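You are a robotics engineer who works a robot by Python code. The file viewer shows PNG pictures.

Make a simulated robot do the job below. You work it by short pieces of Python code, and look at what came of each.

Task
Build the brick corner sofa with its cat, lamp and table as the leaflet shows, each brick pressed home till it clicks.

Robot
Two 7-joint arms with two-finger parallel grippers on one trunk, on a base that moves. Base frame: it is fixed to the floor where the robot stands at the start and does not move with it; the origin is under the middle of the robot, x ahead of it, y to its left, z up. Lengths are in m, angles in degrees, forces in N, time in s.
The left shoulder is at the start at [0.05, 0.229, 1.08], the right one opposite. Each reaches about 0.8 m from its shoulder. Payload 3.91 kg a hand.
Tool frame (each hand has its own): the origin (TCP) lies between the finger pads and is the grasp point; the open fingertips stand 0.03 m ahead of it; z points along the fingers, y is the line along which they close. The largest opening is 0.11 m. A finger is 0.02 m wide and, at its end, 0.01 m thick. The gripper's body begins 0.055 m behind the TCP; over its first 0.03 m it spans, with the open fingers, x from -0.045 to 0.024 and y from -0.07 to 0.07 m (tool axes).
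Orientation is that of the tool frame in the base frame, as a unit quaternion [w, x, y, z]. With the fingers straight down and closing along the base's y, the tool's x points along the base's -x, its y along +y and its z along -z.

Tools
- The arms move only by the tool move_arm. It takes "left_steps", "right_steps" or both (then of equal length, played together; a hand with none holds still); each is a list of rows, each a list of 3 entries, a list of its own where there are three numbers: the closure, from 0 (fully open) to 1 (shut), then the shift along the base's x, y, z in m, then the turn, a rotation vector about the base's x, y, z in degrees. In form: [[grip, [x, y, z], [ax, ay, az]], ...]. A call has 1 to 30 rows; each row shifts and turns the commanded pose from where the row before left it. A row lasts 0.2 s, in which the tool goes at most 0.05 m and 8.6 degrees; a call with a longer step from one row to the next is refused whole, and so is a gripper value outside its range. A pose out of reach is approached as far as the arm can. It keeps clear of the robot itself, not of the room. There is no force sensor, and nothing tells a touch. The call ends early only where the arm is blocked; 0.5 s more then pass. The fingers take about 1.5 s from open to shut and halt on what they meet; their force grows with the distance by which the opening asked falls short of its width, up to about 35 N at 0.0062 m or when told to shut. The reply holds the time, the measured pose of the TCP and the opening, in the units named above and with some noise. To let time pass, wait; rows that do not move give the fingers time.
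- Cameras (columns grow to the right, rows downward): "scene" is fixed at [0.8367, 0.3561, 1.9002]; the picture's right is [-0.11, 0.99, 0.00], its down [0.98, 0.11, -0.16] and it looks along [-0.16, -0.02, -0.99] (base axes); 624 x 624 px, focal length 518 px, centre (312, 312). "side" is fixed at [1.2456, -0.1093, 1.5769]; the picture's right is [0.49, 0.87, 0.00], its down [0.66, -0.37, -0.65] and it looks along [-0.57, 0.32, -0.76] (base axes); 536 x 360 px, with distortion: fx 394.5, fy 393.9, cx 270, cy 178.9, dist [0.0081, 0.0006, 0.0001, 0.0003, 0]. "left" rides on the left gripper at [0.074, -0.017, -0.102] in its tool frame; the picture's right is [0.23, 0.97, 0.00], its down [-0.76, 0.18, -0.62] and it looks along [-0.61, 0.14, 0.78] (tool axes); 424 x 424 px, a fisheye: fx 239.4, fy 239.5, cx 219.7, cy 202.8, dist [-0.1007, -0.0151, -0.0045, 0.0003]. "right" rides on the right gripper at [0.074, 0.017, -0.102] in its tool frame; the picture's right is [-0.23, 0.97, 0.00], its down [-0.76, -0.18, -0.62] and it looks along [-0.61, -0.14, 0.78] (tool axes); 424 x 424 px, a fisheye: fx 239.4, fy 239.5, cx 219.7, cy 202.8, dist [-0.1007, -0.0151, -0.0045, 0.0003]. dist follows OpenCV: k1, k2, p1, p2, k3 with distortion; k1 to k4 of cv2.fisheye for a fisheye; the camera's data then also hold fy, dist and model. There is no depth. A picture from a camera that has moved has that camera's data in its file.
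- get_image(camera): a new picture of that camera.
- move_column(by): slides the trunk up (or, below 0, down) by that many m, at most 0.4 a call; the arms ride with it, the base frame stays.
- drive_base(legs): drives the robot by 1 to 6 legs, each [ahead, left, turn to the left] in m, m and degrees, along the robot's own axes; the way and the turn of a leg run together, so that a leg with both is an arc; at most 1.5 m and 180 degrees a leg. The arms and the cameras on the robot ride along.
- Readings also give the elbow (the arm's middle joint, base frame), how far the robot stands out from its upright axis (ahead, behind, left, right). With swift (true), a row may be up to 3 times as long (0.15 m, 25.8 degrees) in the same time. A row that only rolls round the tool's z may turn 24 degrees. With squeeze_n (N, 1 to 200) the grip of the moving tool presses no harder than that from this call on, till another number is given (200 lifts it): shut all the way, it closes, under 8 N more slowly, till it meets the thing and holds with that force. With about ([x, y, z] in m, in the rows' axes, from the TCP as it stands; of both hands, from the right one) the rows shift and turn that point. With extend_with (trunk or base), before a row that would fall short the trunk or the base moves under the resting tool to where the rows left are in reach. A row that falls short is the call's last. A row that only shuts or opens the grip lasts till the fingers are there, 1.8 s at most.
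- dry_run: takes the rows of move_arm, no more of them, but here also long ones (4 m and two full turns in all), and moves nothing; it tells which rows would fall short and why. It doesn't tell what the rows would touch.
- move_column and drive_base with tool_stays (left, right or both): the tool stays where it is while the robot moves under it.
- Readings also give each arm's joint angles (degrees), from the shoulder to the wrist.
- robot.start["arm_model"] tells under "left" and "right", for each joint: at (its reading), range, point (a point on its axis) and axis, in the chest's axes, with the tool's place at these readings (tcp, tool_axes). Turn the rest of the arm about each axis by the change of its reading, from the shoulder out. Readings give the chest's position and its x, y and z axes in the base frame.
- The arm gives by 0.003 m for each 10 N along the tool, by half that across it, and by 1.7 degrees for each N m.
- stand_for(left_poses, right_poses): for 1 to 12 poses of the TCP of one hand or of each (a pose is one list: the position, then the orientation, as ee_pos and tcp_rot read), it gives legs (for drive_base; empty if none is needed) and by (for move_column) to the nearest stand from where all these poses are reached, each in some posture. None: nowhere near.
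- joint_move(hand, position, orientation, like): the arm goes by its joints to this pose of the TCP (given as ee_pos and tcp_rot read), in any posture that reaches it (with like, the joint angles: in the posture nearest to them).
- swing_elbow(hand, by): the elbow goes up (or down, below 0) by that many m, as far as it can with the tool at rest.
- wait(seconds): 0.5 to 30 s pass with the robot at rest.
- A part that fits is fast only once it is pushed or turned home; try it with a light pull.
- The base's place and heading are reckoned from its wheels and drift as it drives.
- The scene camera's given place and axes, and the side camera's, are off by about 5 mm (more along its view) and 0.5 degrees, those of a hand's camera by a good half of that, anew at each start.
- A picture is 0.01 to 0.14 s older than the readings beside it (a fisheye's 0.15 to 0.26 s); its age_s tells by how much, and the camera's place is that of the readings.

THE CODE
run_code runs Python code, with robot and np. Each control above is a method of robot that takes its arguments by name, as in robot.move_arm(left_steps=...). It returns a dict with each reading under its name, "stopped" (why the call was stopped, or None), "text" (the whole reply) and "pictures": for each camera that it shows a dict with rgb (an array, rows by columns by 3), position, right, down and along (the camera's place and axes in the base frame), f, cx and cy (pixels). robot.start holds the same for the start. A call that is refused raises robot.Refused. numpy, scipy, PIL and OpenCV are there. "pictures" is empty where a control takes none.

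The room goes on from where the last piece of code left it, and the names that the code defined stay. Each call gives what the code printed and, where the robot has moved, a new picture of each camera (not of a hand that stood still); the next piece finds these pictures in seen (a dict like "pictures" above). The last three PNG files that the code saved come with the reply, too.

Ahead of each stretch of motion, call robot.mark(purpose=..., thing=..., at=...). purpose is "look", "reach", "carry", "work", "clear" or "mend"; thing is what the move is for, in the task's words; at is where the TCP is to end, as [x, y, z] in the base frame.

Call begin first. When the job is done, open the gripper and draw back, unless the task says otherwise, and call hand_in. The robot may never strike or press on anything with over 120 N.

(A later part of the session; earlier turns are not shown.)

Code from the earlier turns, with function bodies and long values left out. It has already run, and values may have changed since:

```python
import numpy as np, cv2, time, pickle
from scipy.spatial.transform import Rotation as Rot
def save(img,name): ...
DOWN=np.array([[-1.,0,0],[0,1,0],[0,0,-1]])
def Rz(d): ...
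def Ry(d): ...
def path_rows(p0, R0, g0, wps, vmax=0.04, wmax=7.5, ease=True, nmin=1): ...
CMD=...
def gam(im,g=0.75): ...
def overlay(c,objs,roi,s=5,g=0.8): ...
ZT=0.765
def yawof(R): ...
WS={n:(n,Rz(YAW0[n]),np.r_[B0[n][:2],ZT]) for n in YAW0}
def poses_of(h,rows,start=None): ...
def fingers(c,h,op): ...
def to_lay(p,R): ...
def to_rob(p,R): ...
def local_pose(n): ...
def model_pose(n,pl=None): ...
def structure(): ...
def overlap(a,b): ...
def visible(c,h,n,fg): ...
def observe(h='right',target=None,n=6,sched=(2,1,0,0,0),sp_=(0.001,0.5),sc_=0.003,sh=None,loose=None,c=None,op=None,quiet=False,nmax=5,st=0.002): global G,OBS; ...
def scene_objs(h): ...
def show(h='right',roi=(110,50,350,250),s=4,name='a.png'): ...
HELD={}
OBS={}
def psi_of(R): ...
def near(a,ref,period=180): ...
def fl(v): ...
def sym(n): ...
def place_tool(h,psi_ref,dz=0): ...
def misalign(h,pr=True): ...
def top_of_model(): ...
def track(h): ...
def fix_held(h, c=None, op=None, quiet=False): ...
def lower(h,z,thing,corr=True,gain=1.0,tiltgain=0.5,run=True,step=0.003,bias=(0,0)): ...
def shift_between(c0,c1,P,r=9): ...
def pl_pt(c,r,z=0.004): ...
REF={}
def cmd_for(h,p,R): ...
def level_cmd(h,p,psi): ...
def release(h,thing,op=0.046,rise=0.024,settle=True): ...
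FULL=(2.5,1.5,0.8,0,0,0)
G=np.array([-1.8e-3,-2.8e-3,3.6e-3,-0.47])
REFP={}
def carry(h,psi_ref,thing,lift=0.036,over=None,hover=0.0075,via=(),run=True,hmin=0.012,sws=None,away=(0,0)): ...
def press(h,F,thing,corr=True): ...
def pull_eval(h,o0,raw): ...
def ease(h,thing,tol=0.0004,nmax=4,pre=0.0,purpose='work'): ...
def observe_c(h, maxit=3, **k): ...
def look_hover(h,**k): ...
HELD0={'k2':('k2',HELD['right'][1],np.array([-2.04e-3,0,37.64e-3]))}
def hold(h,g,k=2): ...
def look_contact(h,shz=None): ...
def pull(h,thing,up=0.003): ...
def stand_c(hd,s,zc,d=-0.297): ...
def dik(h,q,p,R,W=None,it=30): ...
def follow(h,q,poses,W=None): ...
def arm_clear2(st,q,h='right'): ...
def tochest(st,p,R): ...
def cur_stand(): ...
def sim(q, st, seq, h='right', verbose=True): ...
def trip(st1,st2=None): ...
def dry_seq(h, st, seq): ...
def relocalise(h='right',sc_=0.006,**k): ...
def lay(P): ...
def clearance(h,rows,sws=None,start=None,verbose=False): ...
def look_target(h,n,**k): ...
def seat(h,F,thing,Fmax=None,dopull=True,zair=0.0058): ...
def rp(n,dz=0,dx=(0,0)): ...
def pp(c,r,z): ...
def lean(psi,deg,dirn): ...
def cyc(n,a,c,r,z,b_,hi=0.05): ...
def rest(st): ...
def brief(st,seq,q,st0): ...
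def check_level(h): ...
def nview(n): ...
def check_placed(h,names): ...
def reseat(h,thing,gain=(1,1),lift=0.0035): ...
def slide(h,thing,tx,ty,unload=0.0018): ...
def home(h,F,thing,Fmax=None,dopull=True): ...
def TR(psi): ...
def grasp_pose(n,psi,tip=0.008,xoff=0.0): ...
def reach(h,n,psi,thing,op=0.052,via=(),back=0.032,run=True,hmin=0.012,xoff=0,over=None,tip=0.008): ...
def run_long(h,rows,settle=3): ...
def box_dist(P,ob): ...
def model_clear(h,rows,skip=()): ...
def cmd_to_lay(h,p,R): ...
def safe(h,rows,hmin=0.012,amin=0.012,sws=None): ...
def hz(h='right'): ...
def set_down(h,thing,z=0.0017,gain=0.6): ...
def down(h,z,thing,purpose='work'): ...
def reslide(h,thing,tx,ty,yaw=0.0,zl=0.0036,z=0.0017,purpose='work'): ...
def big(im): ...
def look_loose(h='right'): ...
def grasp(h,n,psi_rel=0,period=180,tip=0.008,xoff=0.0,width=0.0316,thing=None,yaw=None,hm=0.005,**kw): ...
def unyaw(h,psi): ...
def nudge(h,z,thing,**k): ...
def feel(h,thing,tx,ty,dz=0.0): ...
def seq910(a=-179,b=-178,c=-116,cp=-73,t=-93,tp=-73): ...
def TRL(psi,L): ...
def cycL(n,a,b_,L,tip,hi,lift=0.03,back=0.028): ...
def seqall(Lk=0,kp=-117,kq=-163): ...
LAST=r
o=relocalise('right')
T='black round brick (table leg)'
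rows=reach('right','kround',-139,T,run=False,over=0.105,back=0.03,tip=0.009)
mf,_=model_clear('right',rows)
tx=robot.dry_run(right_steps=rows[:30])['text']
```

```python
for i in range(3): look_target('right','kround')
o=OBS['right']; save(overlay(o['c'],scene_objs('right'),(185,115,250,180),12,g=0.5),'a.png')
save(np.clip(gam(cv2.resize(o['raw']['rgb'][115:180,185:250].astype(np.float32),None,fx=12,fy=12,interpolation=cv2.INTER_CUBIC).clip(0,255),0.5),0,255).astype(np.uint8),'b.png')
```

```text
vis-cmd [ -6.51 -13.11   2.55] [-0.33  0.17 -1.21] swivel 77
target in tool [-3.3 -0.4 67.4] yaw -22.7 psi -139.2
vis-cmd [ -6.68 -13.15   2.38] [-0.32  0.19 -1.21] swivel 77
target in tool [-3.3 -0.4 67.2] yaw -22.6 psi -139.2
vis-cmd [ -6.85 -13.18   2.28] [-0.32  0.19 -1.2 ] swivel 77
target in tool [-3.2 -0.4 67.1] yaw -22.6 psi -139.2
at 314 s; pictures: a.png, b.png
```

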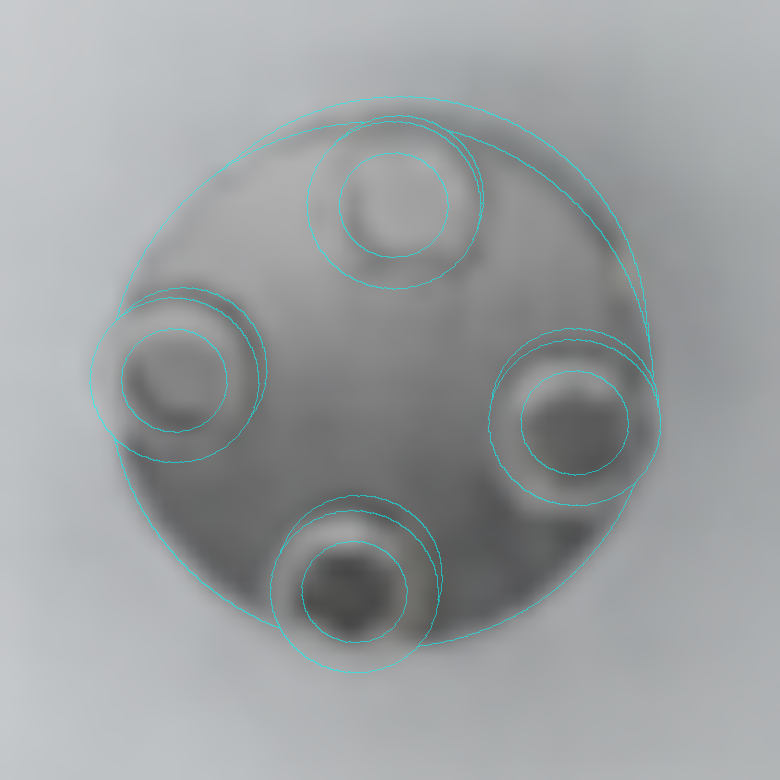

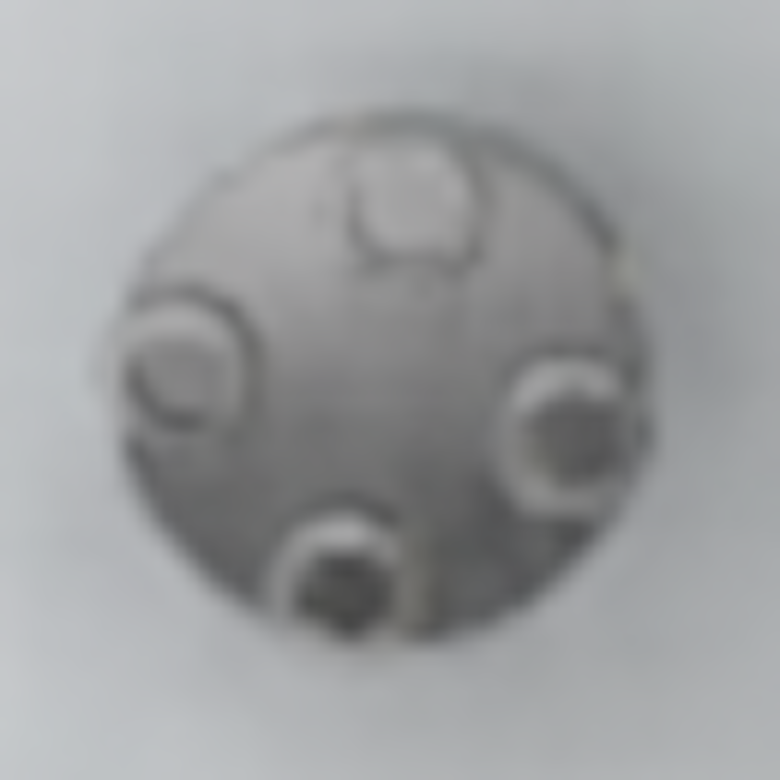

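```python
WS['kround']=('kround',Rz(-25.2),WS['kround'][2])
p,Rt=grasp_pose('kround',-137.7,0.0093); pc,Rc=level_cmd('right',p,-137.7); print(np.round(pc,4))
tx=robot.dry_run(right_steps=path_rows(*CMD['right'],[(pc,Rc,CMD['right'][2])],nmin=3))['text']; print(tx); assert 'every' in tx
r=grasp('right','kround',yaw=-137.7,tip=0.0093,thing=T); HG=HELD['right']; fix_held('right',quiet=True); track('right')
o=OBS['right']; save(overlay(o['c'],scene_objs('right'),(180,125,260,205),10,g=0.5),'a.png')
save(np.clip(gam(cv2.resize(o['raw']['rgb'][125:205,180:260].astype(np.float32),None,fx=10,fy=10,interpolation=cv2.INTER_CUBIC).clip(0,255),0.5),0,255).astype(np.uint8),'b.png')
print(np.round(HG[2]*1e3,2), yawof(o['R']@HELD['right'][1]), yawof(o['R']@HG[1]))
```

```text
[0.9356 0.127  0.8009]
every row is in reach
clear hand 394 arm 412 rows 6
t 315.6 right pos [0.9349 0.1266 0.8003] err mm [-0.7 -0.4 -0.6] rot err [-0.1   0.   -0.14] open 0.0301 J [50.7, 44.1, -53.7, 36.6, -110.4, 56.9, -5.4] stopped None
HELD kround [-2.52 -0.18 39.83] [-1.1271e+02 -1.5110e+01 -1.1000e-01] brick moved [ 0.06 -0.24]
vis-cmd [ -6.57 -13.71   3.57] [-0.19  0.36 -1.18] swivel 75
[-2.49 -0.   38.96] -25.020927916923053 -25.206433111118287
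at 316 s; pictures: scene, right, side, a.png, b.png
```

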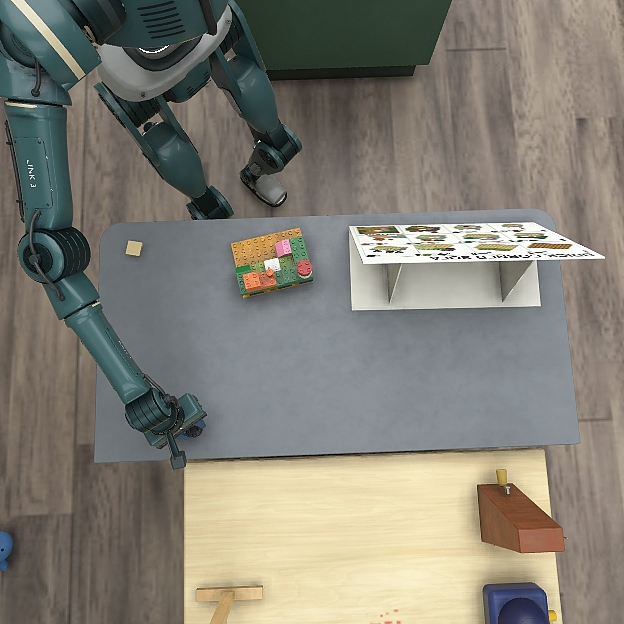

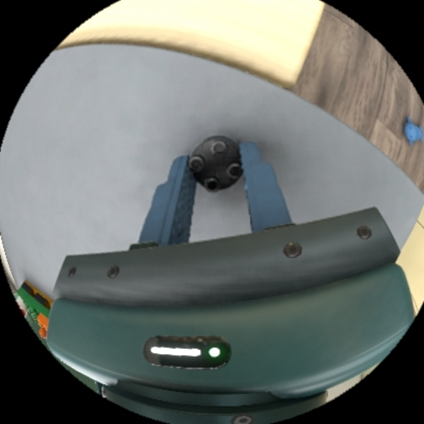

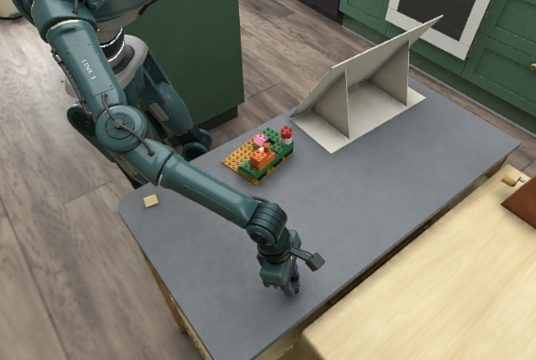

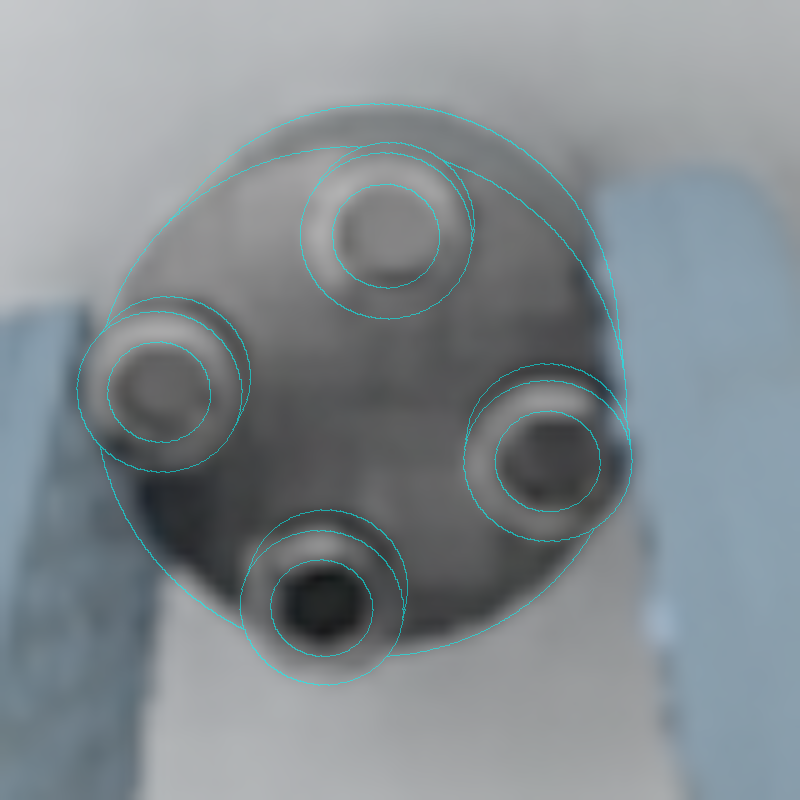

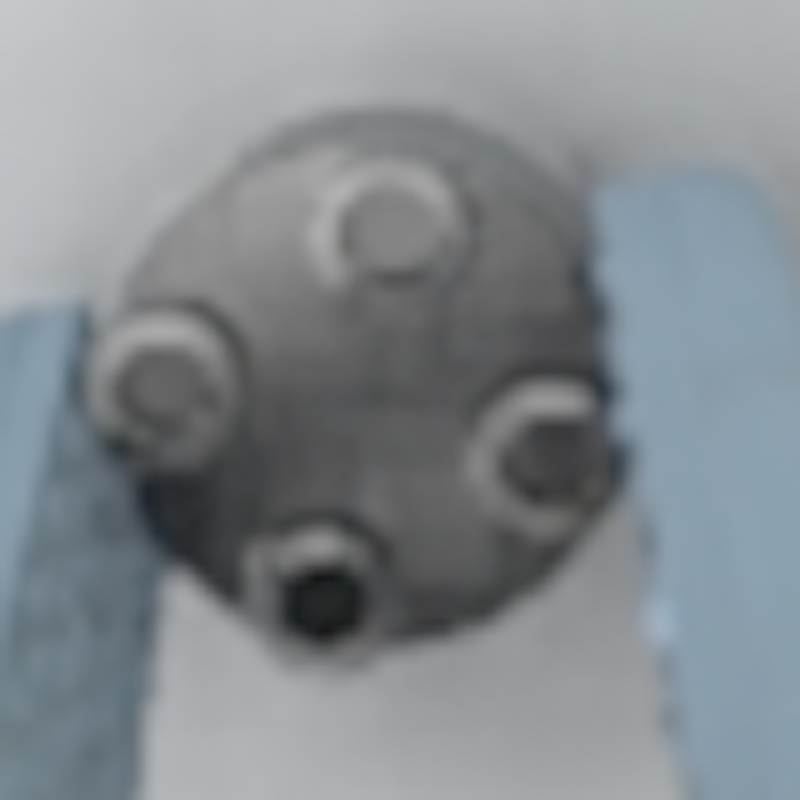

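```python
REFP['right']=(REFP['right'][0],REFP['right'][1])
v4=[((0.62,0.105,0.845),-110),((0.535,0.125,0.845),-98)]
rows=carry('right',-95,T,lift=0.03,hover=0.0075,over=0.034,via=v4,run=False)
mf,mb=model_clear('right',rows); clearance('right',rows,verbose=True); tx=robot.dry_run(right_steps=rows[:30])['text']; print(tx)
def body_clear(h,rows,extra=(0,0,0)):
    B=np.array([[x,y,z] for x in np.linspace(-.045,.024,8) for y in np.linspace(-.07,.07,15) for z in (-.055,-.07,-.085)]); out=[]
    for p,R,g in poses_of(h,rows):
        pl,Rl=cmd_to_lay(h,p,R); out.append(min(box_dist(B@Rl.T+pl+extra,o).min() for o in structure()))
    print('body to bricks',np.round(np.array(out)*1e3).astype(int).tolist()); return min(out)
body_clear('right',rows); body_clear('right',rows[:-1]+[[rows[-1][0],fl(np.array(rows[-1][1])-[0,0,0.0075]),rows[-1][2]]])
print(np.round([p for p,_,_ in poses_of('right',rows)],3).tolist())
```

```text
clear hand 158 arm 260 rows 17
psi -137 -> -93
fingers to bricks [222, 225, 196, 169, 146, 124, 98, 70, 57, 47, 40, 40, 31, 24, 24, 17, 11]
held to bricks [281, 281, 245, 209, 172, 136, 102, 74, 59, 48, 35, 27, 31, 25, 20, 9, 3]
hand [395 393 374 356 339 324 312 297 281 269 251 234 208 171 160 159 158] arm [413 415 399 382 368 356 348 343 341 341 336 330 308 274 263 261 260] margin 14 q end [  31   50  -68  118 -140   71   28] sw 71
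every row is in reach
body to bricks [210, 215, 183, 155, 131, 108, 88, 78, 78, 93, 99, 98, 77, 52, 45, 36, 31]
body to bricks [210, 215, 183, 155, 131, 108, 88, 78, 78, 93, 99, 98, 77, 52, 45, 36, 25]
[[0.936, 0.127, 0.812], [0.935, 0.127, 0.831], [0.897, 0.124, 0.833], [0.859, 0.122, 0.834], [0.82, 0.119, 0.836], [0.782, 0.116, 0.838], [0.743, 0.114, 0.839], [0.705, 0.111, 0.841], [0.667, 0.108, 0.843], [0.628, 0.106, 0.845], [0.591, 0.112, 0.845], [0.553, 0.121, 0.845], [0.532, 0.145, 0.842], [0.528, 0.179, 0.836], [0.526, 0.19, 0.831], [0.526, 0.19, 0.821], [0.526, 0.19, 0.814]]
at 316 s; pictures: scene, side
```

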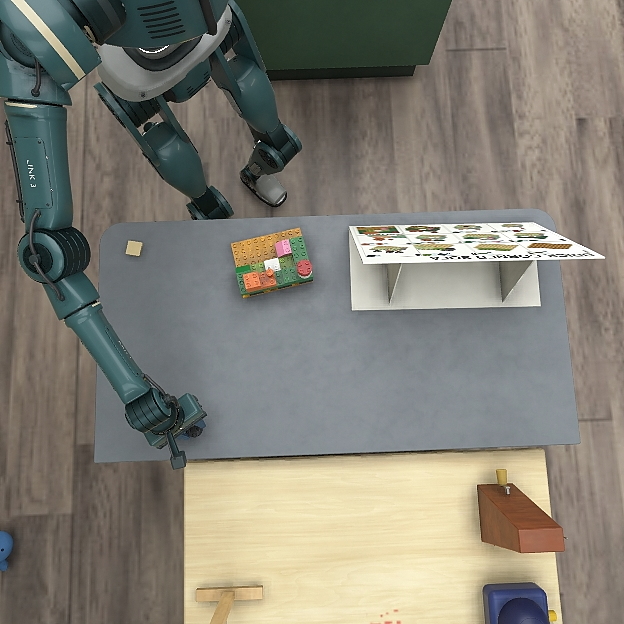

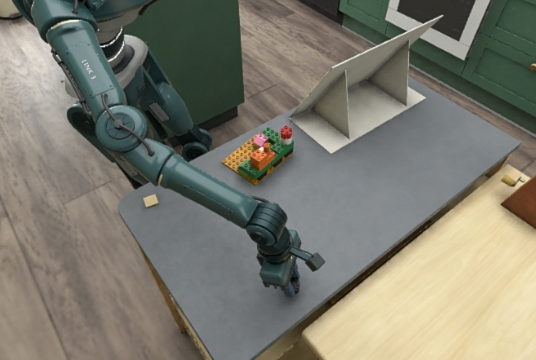

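```python
r=carry('right',-95,T,lift=0.03,hover=0.0078,over=0.034,via=v4)
HK=HELD['right']
d,a=look_hover('right'); hz(); print(np.round(HELD['right'][2]*1e3,2), yawof(HK[1].T@HELD['right'][1])); show()
o=OBS['right']; save(overlay(o['c'],scene_objs('right'),(180,125,260,205),10,g=0.5),'b.png')
```

```text
clear hand 158 arm 260 rows 17
psi -137 -> -93
t 319.7 right pos [0.526  0.1903 0.8115] err mm [-0.1  0.1 -3.3] rot err [-0.22 -0.07  0.01] open 0.0301 J [30.0, 48.9, -66.5, 117.6, -140.9, 71.2, 27.3] stopped None
vis-cmd [-4.05 -6.88  1.16] [ 0.09 -0.04 -1.08] swivel 70
MISALIGN kround xyz mm [ 2.26 -0.04  5.48] (tool axes [1.55 2.26] ) yaw 0.3 tilt [-0.27 -0.49]
horizontal tool axes mm [0.08 2.26 5.48]
[-2.27 -0.04 39.93] 0.32186649843818593
at 320 s; pictures: scene, right, side, a.png, b.png
```

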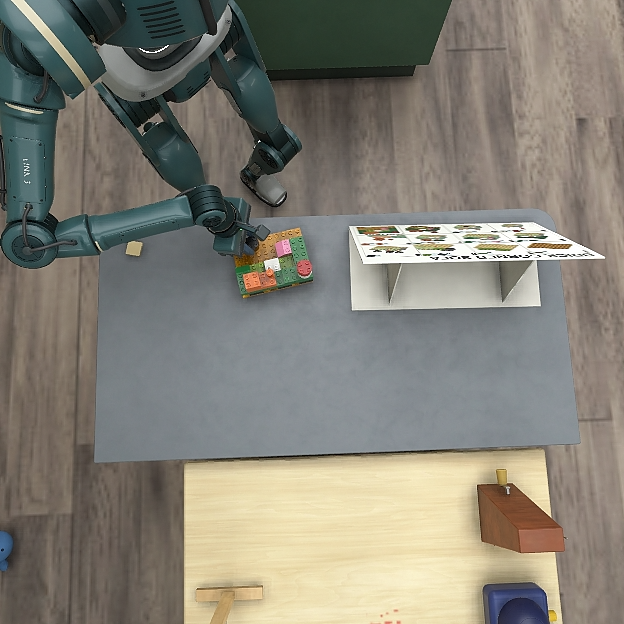

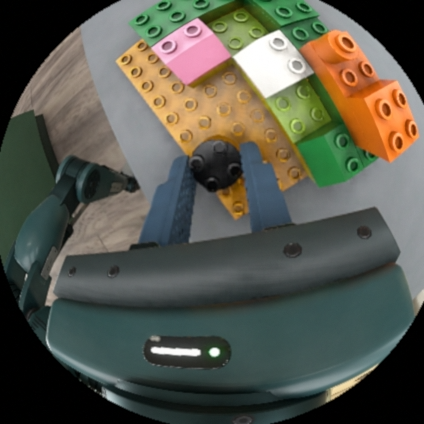

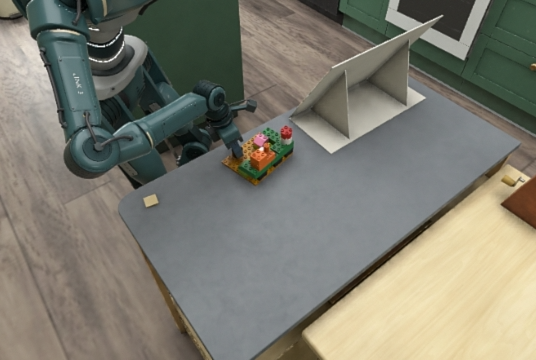

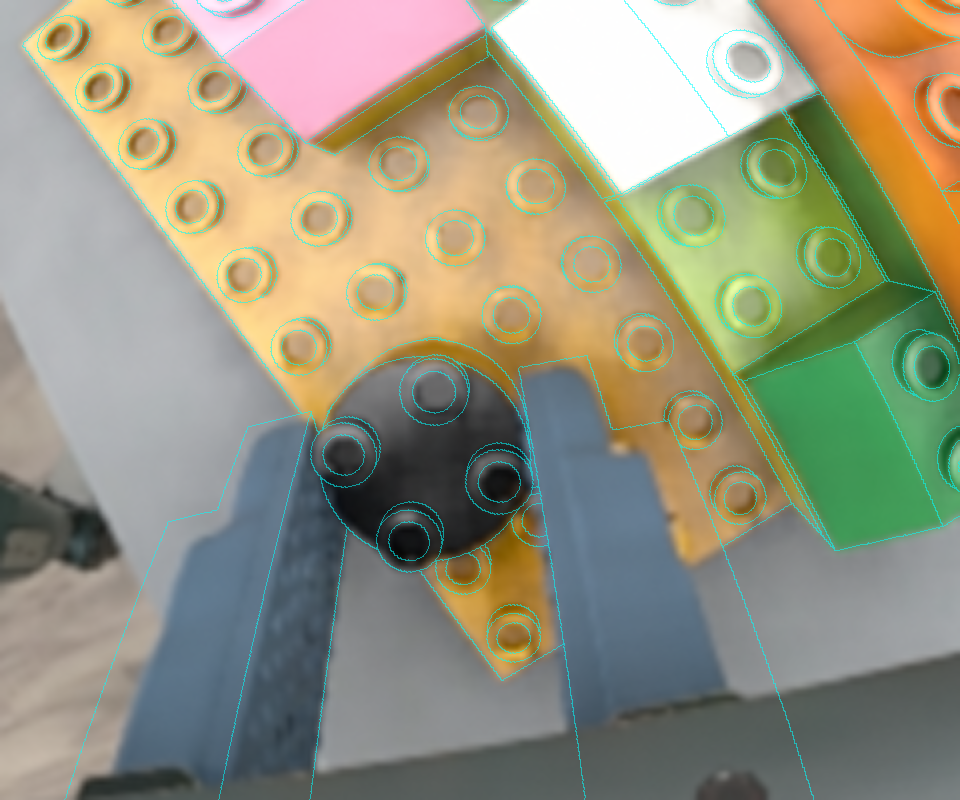

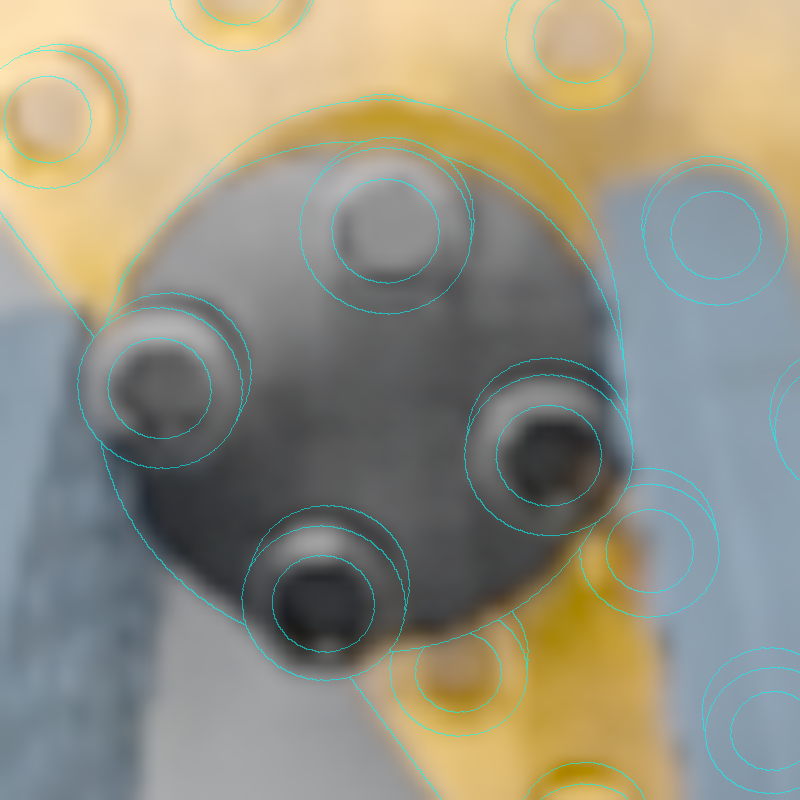

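```python
d,a=nudge('right',0.0057,T,gain=0.8,tiltgain=0.2); hz()
if np.linalg.norm(d[:2])<0.0015 and abs(a)<1:
    d,a=set_down('right',T,gain=0.72,z=0.002); hz()
print(np.round(HELD['right'][2]*1e3,2))
```

```text
t 320.4 right pos [0.5233 0.1908 0.8131] err mm [-1.   0.5 -1.9] rot err [-0.12 -0.21 -0.19] open 0.0301 J [29.8, 48.7, -66.5, 118.0, -141.4, 71.7, 28.3] stopped None
vis-cmd [-4.38 -7.89  1.79] [ 0.22 -0.12 -1.2 ] swivel 69
MISALIGN kround xyz mm [ 0.18 -0.53  6.35] (tool axes [1.21 0.21] ) yaw 0.41 tilt [-0.36 -0.5 ]
horizontal tool axes mm [-0.52  0.21  6.35]
t 321.3 right pos [0.524  0.191  0.8105] err mm [-0.2  0.3 -0.2] rot err [-0.05 -0.15  0.31] open 0.0301 J [29.7, 48.4, -66.6, 117.4, -141.6, 71.3, 28.0] stopped None
vis-cmd [-4.56 -6.71  3.52] [ 0.26 -0.17 -0.7 ] swivel 69
MISALIGN kround xyz mm [0.02 0.27 3.73] (tool axes [1.27 0.02] ) yaw -0.15 tilt [-0.31 -0.55]
horizontal tool axes mm [0.28 0.01 3.73]
[-2.4   0.   39.88]
at 321 s; pictures: scene, side
```

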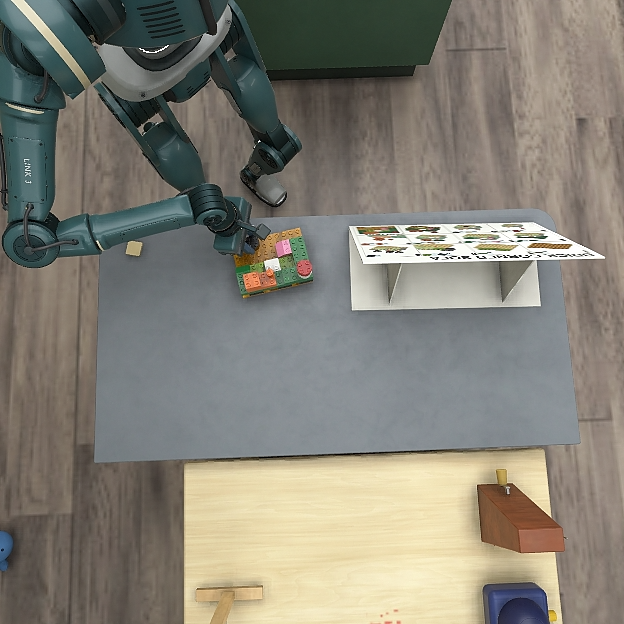

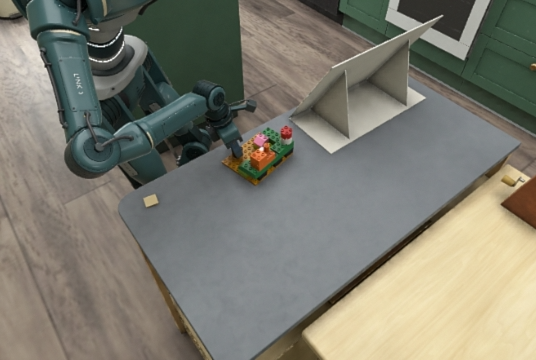

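```python
try:
    home('right',27,T)
except RuntimeError as e: print('ERR',e)
hz(); show()
```

```text
t 322.6 right pos [0.5231 0.1921 0.8064] err mm [-1.1  1.4  5.8] rot err [ 0.04 -0.22  0.22] open 0.0301 J [29.3, 48.1, -66.7, 116.7, -142.0, 70.7, 27.8] stopped None
vis-cmd [-4.36 -6.25  9.93] [ 0.46 -0.19 -0.68] swivel 69
MISALIGN kround xyz mm [0.01 0.28 0.01] (tool axes [ 0.28 -0.01] ) yaw 0.09 tilt [-0.31 -0.74]
held [-2.460e+00 -3.000e-02  3.993e+01]
t 323.5 right pos [0.5243 0.1905 0.81  ] err mm [ 0.1 -0.2 -2.2] rot err [-0.52 -0.06 -0.26] open 0.0301 J [29.7, 48.1, -66.4, 117.3, -141.3, 72.1, 28.3] stopped None
PULL: gap opened 0.1 mm; err [3.11 3.11 4.03] camera moved against loose bricks None
horizontal tool axes mm [ 0.28 -0.01  0.01]
at 324 s; pictures: scene, side, a.png
```

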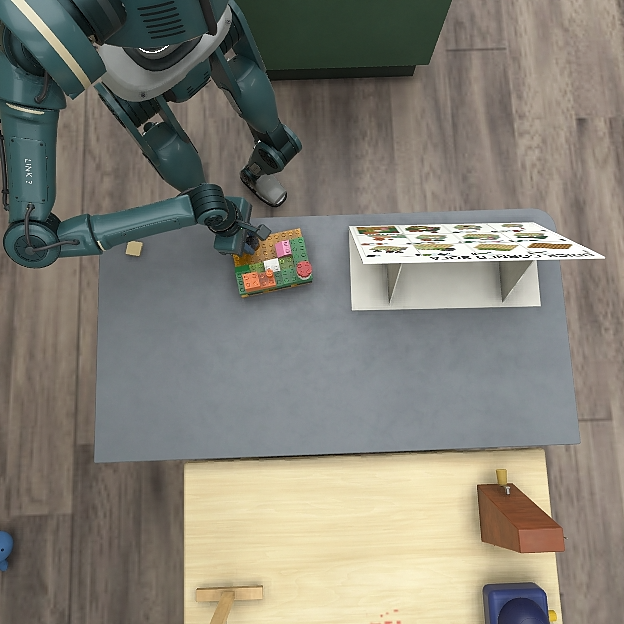

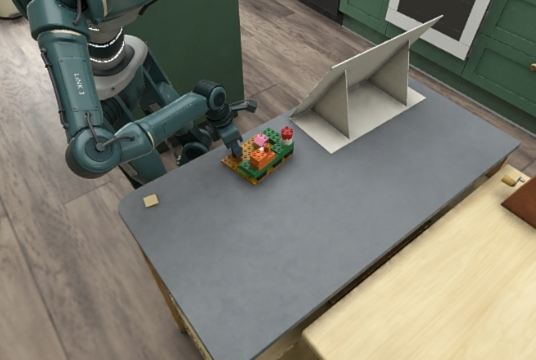

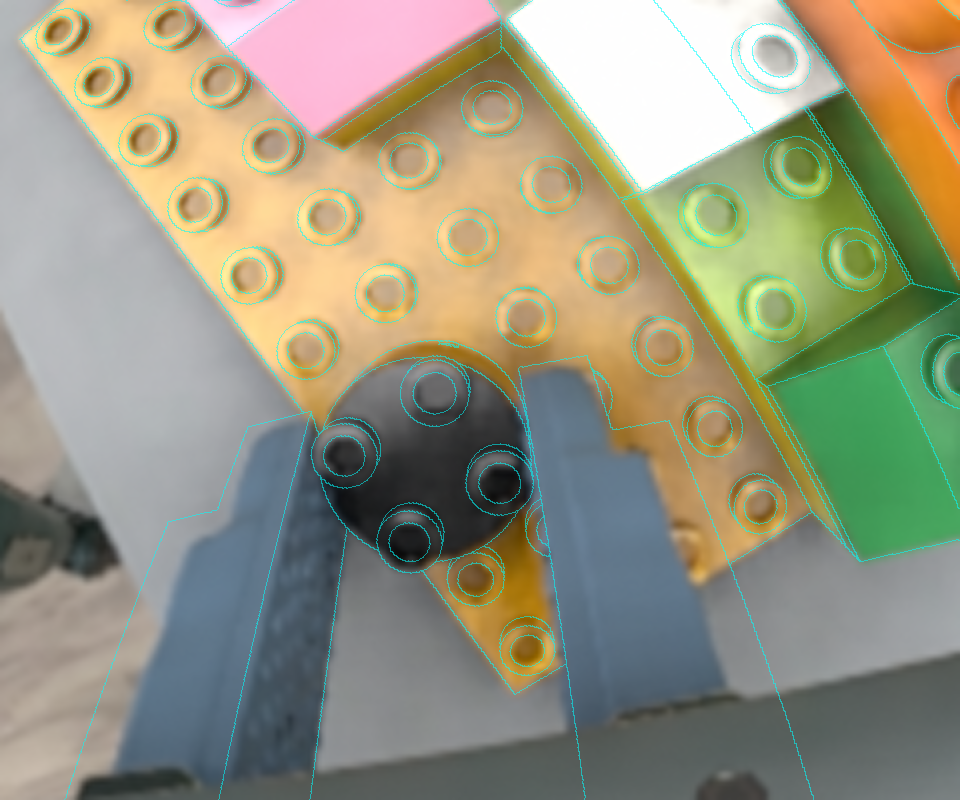

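```python
r=release('right',T,op=0.044,rise=0.027); check_placed('right',['kround','gslope','wslope','pslope','lime4a'])
LEAN=0; T='tan tile (table top)'
rows=reach('right','tile',-94,T,run=False,over=0.042,back=0.022,tip=0.0015)
mf,_=model_clear('right',rows); clearance('right',rows,verbose=True)
p,Rt=grasp_pose('tile',-94,0.0015); pc,Rc=level_cmd('right',p,-94); pe,Re,ge=poses_of('right',rows)[-1]
rows2=rows+path_rows(pe,Re,ge,[(pc,Rc,ge)],nmin=2); clearance('right',rows2,verbose=True); print(robot.dry_run(right_steps=rows2[:30])['text'])
print(np.round(WS['plate'][2],4),yawof(WS['plate'][1]))
```

```text
t 325.0 right pos [0.5235 0.1906 0.8354] err mm [-0.7 -0.1  0.4] rot err [-0.45 -0.15 -0.18] open 0.0439 J [31.2, 49.3, -65.0, 120.9, -139.2, 75.1, 29.0] stopped None
kround height error mm [ 0.   -0.   -0.44] sd 0.19
gslope height error mm [ 0.02 -0.07 -0.09] sd 0.07
wslope height error mm [0.   0.01 0.59] sd 0.06
pslope height error mm [-0.02  0.01  0.13] sd 0.05
lime4a height error mm [ 0.01  0.01 -0.69] sd 0.17
clear hand 174 arm 276 rows 9
psi -93 -> -94
fingers to bricks [15, 19, 38, 61, 75, 44, 34, 25, 20]
hand [174 200 233 266 299 332 364 375 381] arm [276 299 328 358 387 417 444 455 461] margin 9 q end [  13   91  -72  133 -137   50   24] sw 126
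hand [174 200 233 266 299 332 364 375 381 381 381] arm [276 299 328 358 387 417 444 455 461 460 459] margin 9 q end [  12   87  -73  129 -140   50   25] sw 126
every row is in reach
[0.5549 0.2388 0.765 ] 109.48319463532552
at 325 s; pictures: scene, right, side
```

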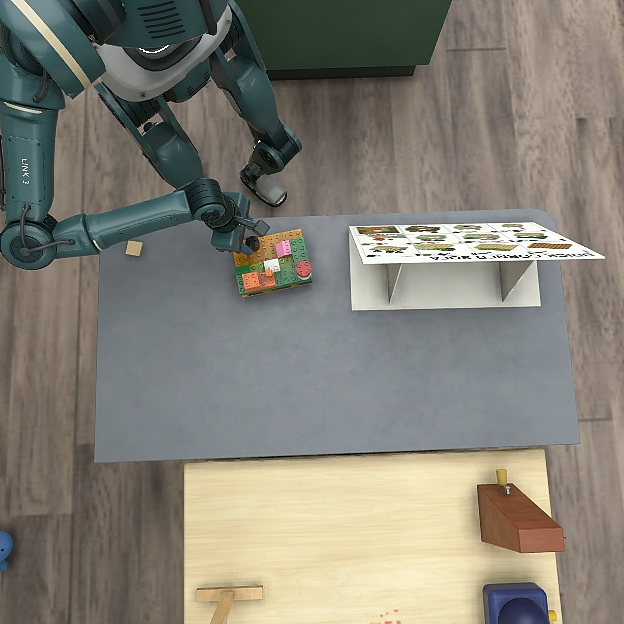

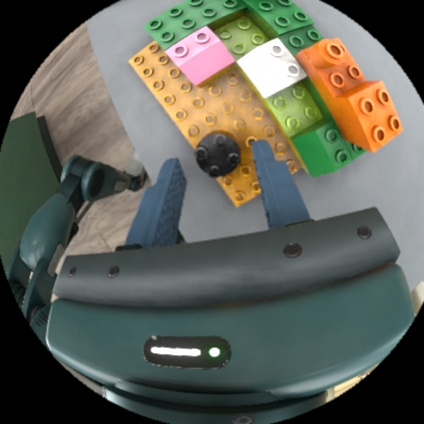

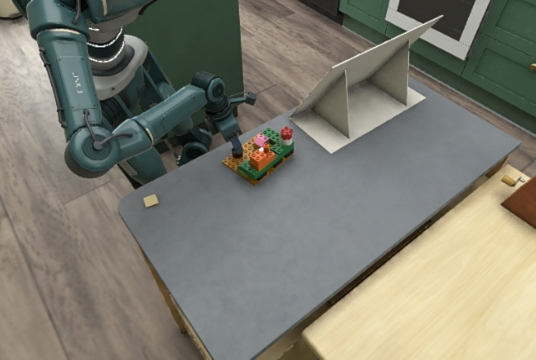

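```python
o=observe_c('right',sp_=(0.002,1)); REF['right']=o; REFP['right']=(o,WS['plate']); track('right')
r=reach('right','tile',-94,T,over=0.042,back=0.024,tip=0.0015); look_target('right','tile',st=0.003); show()
o=OBS['right']; print('tip above table by vision',(o['p'][2]-0.03-ZT)*1e3,'reading',LAST['right_ee_pos'])
```

```text
Traceback (most recent call last):
  File "code177", line 1, in <module>
    o=observe_c('right',sp_=(0.002,1)); REF['right']=o; REFP['right']=(o,WS['plate']); track('right')
  File "code49", line 6, in observe_c
    d0=misalign(h,False)[0]; o=observe(h,c=o['raw'],sched=(0,0,0),quiet=True,loose=[],init=o['c'],**k); HIST.pop(-2)
       ~~~~~~~~^^^^^^^^^
KeyError: 'right'
at 325 s; pictures: none, as the robot has not moved
```

```python
o=observe('right',sp_=(0.002,1),sched=FULL,quiet=True); REF['right']=o; REFP['right']=(o,WS['plate']); track('right')
rows=reach('right','tile',-94,T,run=False,over=0.042,back=0.024,tip=0.0015); tx=robot.dry_run(right_steps=rows[:30])['text']; print(tx); assert 'every' in tx
r=reach('right','tile',-94,T,over=0.042,back=0.024,tip=0.0015); look_target('right','tile',st=0.003); show()
o=OBS['right']; print('tip above table by vision',(o['p'][2]-0.03-ZT)*1e3,'reading',LAST['right_ee_pos'])
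```

```text
vis-cmd [-4.56 -6.35  0.87] [ 0.01 -0.18 -0.97] swivel 69
clear hand 173 arm 274 rows 9
psi -93 -> -94
every row is in reach
clear hand 173 arm 274 rows 9
psi -93 -> -94
t 327.4 right pos [ 0.5667 -0.0656  0.8192] err mm [ 0.4 -0.9 -0.4] rot err [-0.09 -0.24  0.16] open 0.052 J [12.1, 91.6, -70.4, 133.2, -137.1, 50.5, 24.4] stopped None
vis-cmd [-6.84 -8.15  1.14] [-0.79 -0.2  -0.87] swivel 126
target in tool [ 1.4 -3.  55.7] yaw -3.3 psi -94.0
tip above table by vision 25.772981834231935 reading [0.5667, -0.0656, 0.8192]
at 327 s; pictures: scene, right, side, a.png
```

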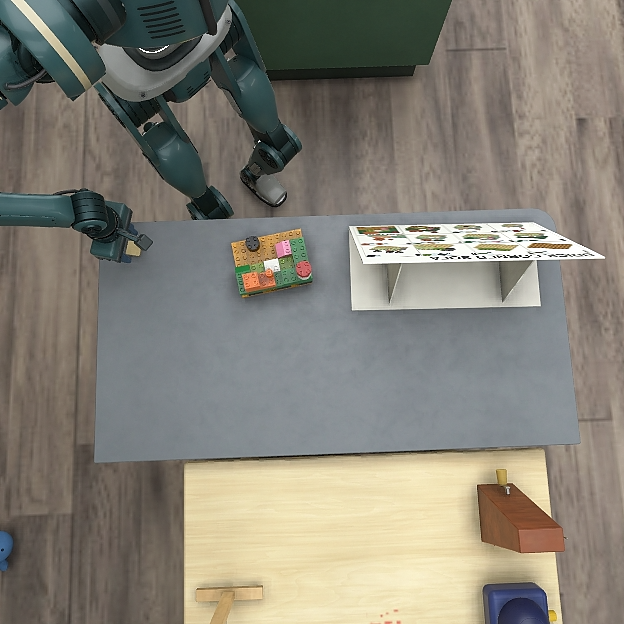

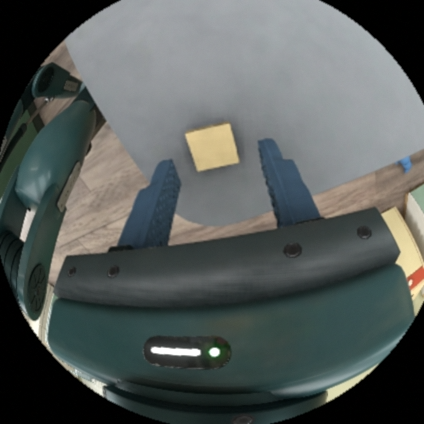

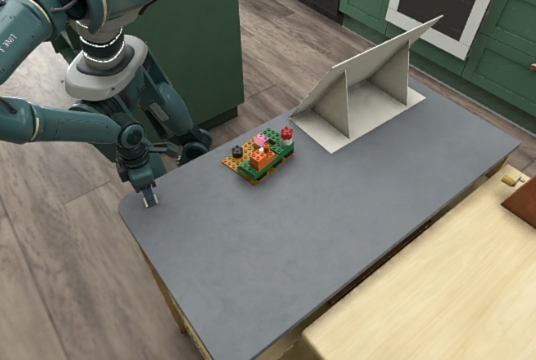

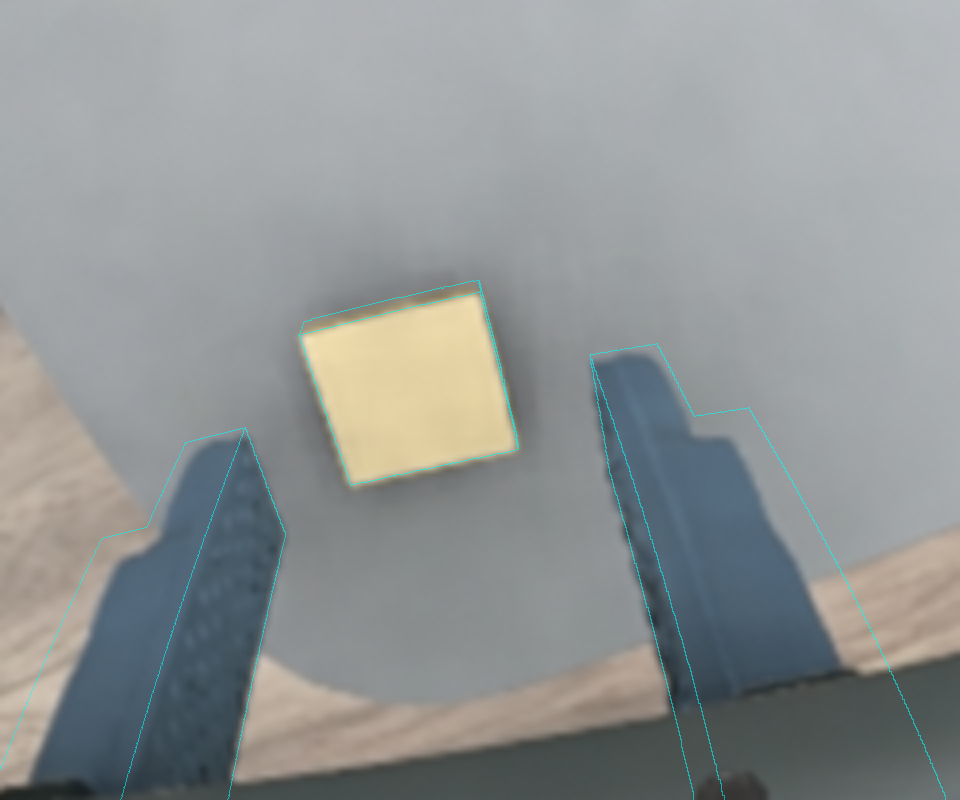

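```python
for i in range(4):
    look_target('right','tile'); o=OBS['right']; print('tip',round((o['p'][2]-0.03-ZT)*1e3,2),'raw reading z',round(o['pr'][2],4))
save(overlay(o['c'],scene_objs('right'),(178,112,248,182),12,g=1.0),'a.png')
```

```text
vis-cmd [-6.79 -8.5   1.14] [-0.79 -0.24 -0.9 ] swivel 126
target in tool [ 1.4 -3.  55.7] yaw -3.4 psi -94.0
tip 25.78 raw reading z 0.8206
vis-cmd [-6.72 -8.83  1.21] [-0.74 -0.28 -0.91] swivel 126
target in tool [ 1.4 -3.  55.8] yaw -3.4 psi -94.0
tip 25.85 raw reading z 0.8206
vis-cmd [-6.62 -9.15  1.21] [-0.74 -0.28 -0.91] swivel 126
target in tool [ 1.4 -3.  55.8] yaw -3.4 psi -94.0
tip 25.84 raw reading z 0.8206
vis-cmd [-6.53 -9.47  1.23] [-0.73 -0.29 -0.91] swivel 126
target in tool [ 1.4 -3.  55.8] yaw -3.4 psi -94.0
tip 25.87 raw reading z 0.8206
at 327 s; pictures: a.png
```

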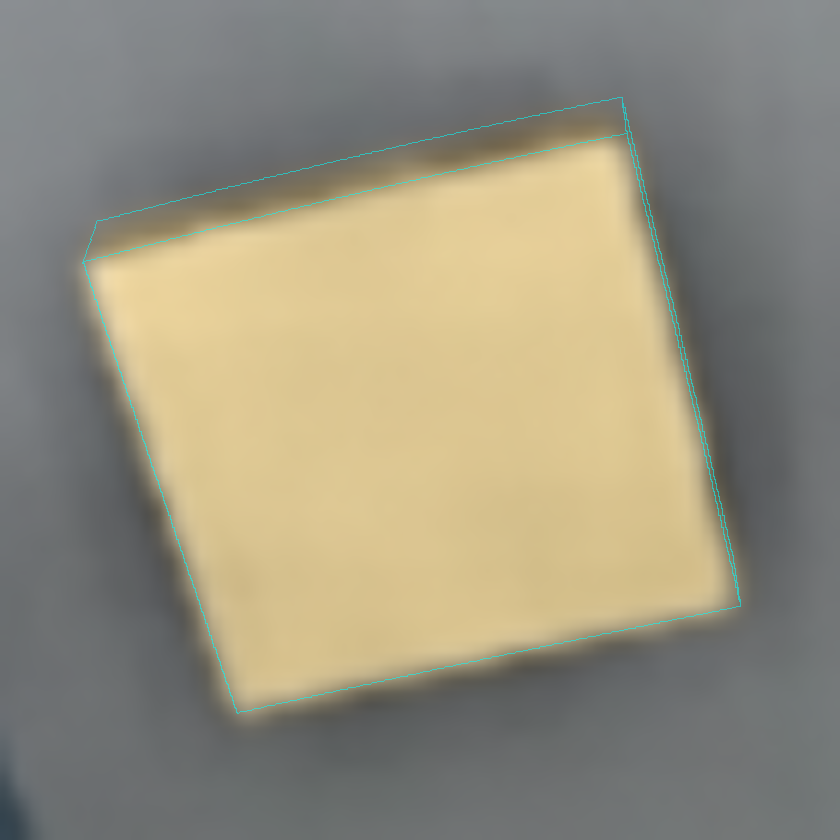

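```python
r=grasp('right','tile',period=90,tip=0.0008,thing=T); HG=HELD['right']; fix_held('right',quiet=True); track('right')
o=OBS['right']; save(overlay(o['c'],scene_objs('right')+fingers(o['c'],'right',o['op']),(170,115,270,205),9,g=0.9),'a.png')
```

```text
clear hand 382 arm 460 rows 5
t 329.3 right pos [ 0.5648 -0.064   0.7931] err mm [ 1.1 -0.2 -1.5] rot err [-0.57 -0.07  0.05] open 0.0305 J [10.9, 86.8, -71.3, 129.4, -140.1, 51.1, 24.8] stopped None
HELD tile [-3.000e-02  9.500e-01  3.091e+01] [-89.92   0.67   0.17] brick moved [-0.1   0.05]
vis-cmd [-7.63 -8.93  1.54] [-0.68 -0.13 -0.93] swivel 125
at 329 s; pictures: scene, right, side, a.png
```

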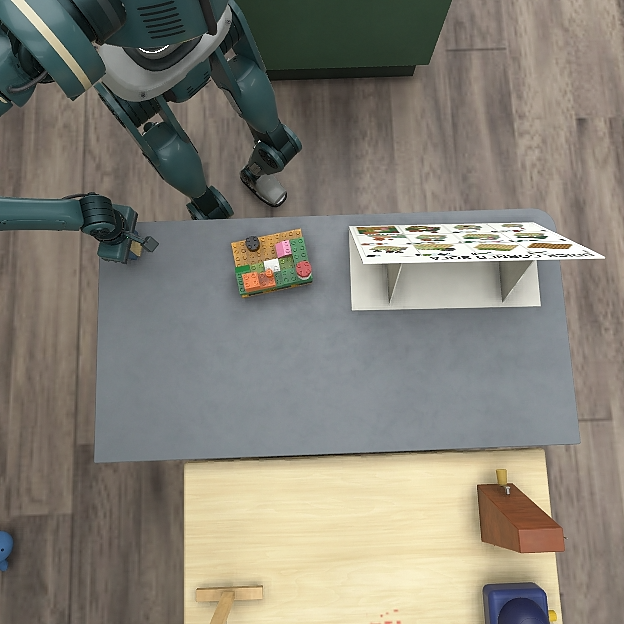

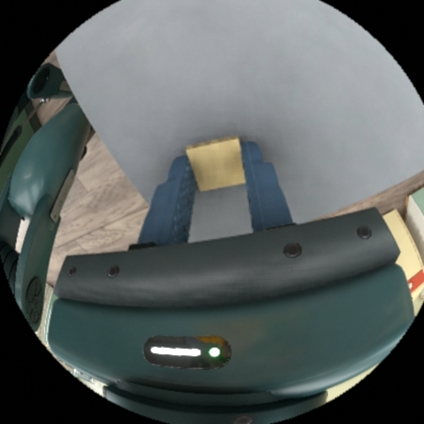

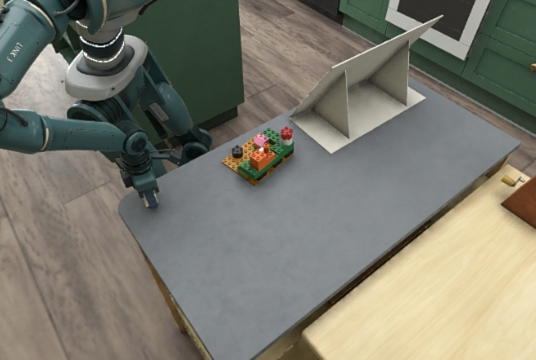

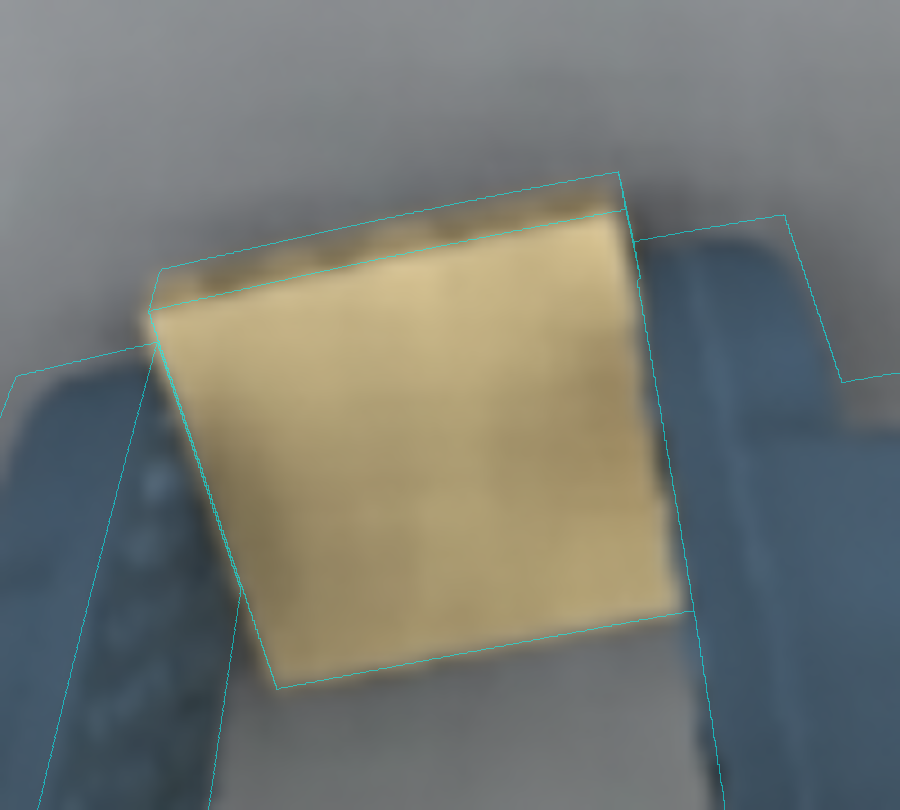

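```python
n,Rl,tl=HELD['right']
Rl2=DOWN.T@Ry(0)@np.eye(3)
e=Rot.from_matrix(Rl@DOWN.T).as_euler('zyx',degrees=True); print(e)
# keep only the pitch about the closing axis; yaw and roll are set by the pads
zl=Rl[:,2].copy(); zl[1]=0; zl/=np.linalg.norm(zl); k=int(np.argmax(np.abs(Rl[1,:2]))); ax=np.array([0,np.sign(Rl[1,k]),0.])
Rn=np.column_stack([ax,np.cross(zl,ax),zl]) if k==0 else np.column_stack([np.cross(ax,zl),ax,zl])
print(np.round(Rot.from_matrix(Rl.T@Rn).as_rotvec(degrees=True),2), np.round(Rn[:,2],4))
HELD['right']=(n,Rn,np.array([-0.00035,0.00005,0.0314])); HELD0['tile']=HELD['right']; Gs=G.copy()
o=observe('right',sched=(1,0,0,0),sh=(0.001,0.00001,0.00001,0.01,0.01,0.01),quiet=True); print(np.round(HELD['right'][2]*1e3,2)); G=Gs
save(overlay(o['c'],scene_objs('right')[-1:],(170,115,270,205),9,g=0.9),'a.png')
rows=carry('right',-73,T,lift=0.025,hover=0.0085,over=0.05,run=False)
mf,mb=model_clear('right',rows); clearance('right',rows,verbose=True); body_clear('right',rows); print(robot.dry_run(right_steps=rows[:30])['text'])
```

```text
[-89.91535779   0.66819741   0.16529117]
[ 0.   -0.17  0.09] [-0.0117  0.     -0.9999]
[-0.19  0.05 31.4 ]
clear hand 117 arm 206 rows 11
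psi -92 -> -71
fingers to bricks [172, 174, 150, 124, 92, 61, 35, 24, 20, 12, 6]
held to bricks [198, 190, 153, 118, 86, 56, 38, 22, 18, 11, 4]
hand [382 373 333 293 254 215 177 141 123 118 117] arm [461 453 416 378 342 304 267 230 212 207 206] margin 10 q end [  38   40  -67  111 -130   90    4] sw 65
body to bricks [208, 208, 178, 146, 114, 80, 57, 54, 49, 42, 36]
every row is in reach
at 329 s; pictures: scene, side, a.png
```

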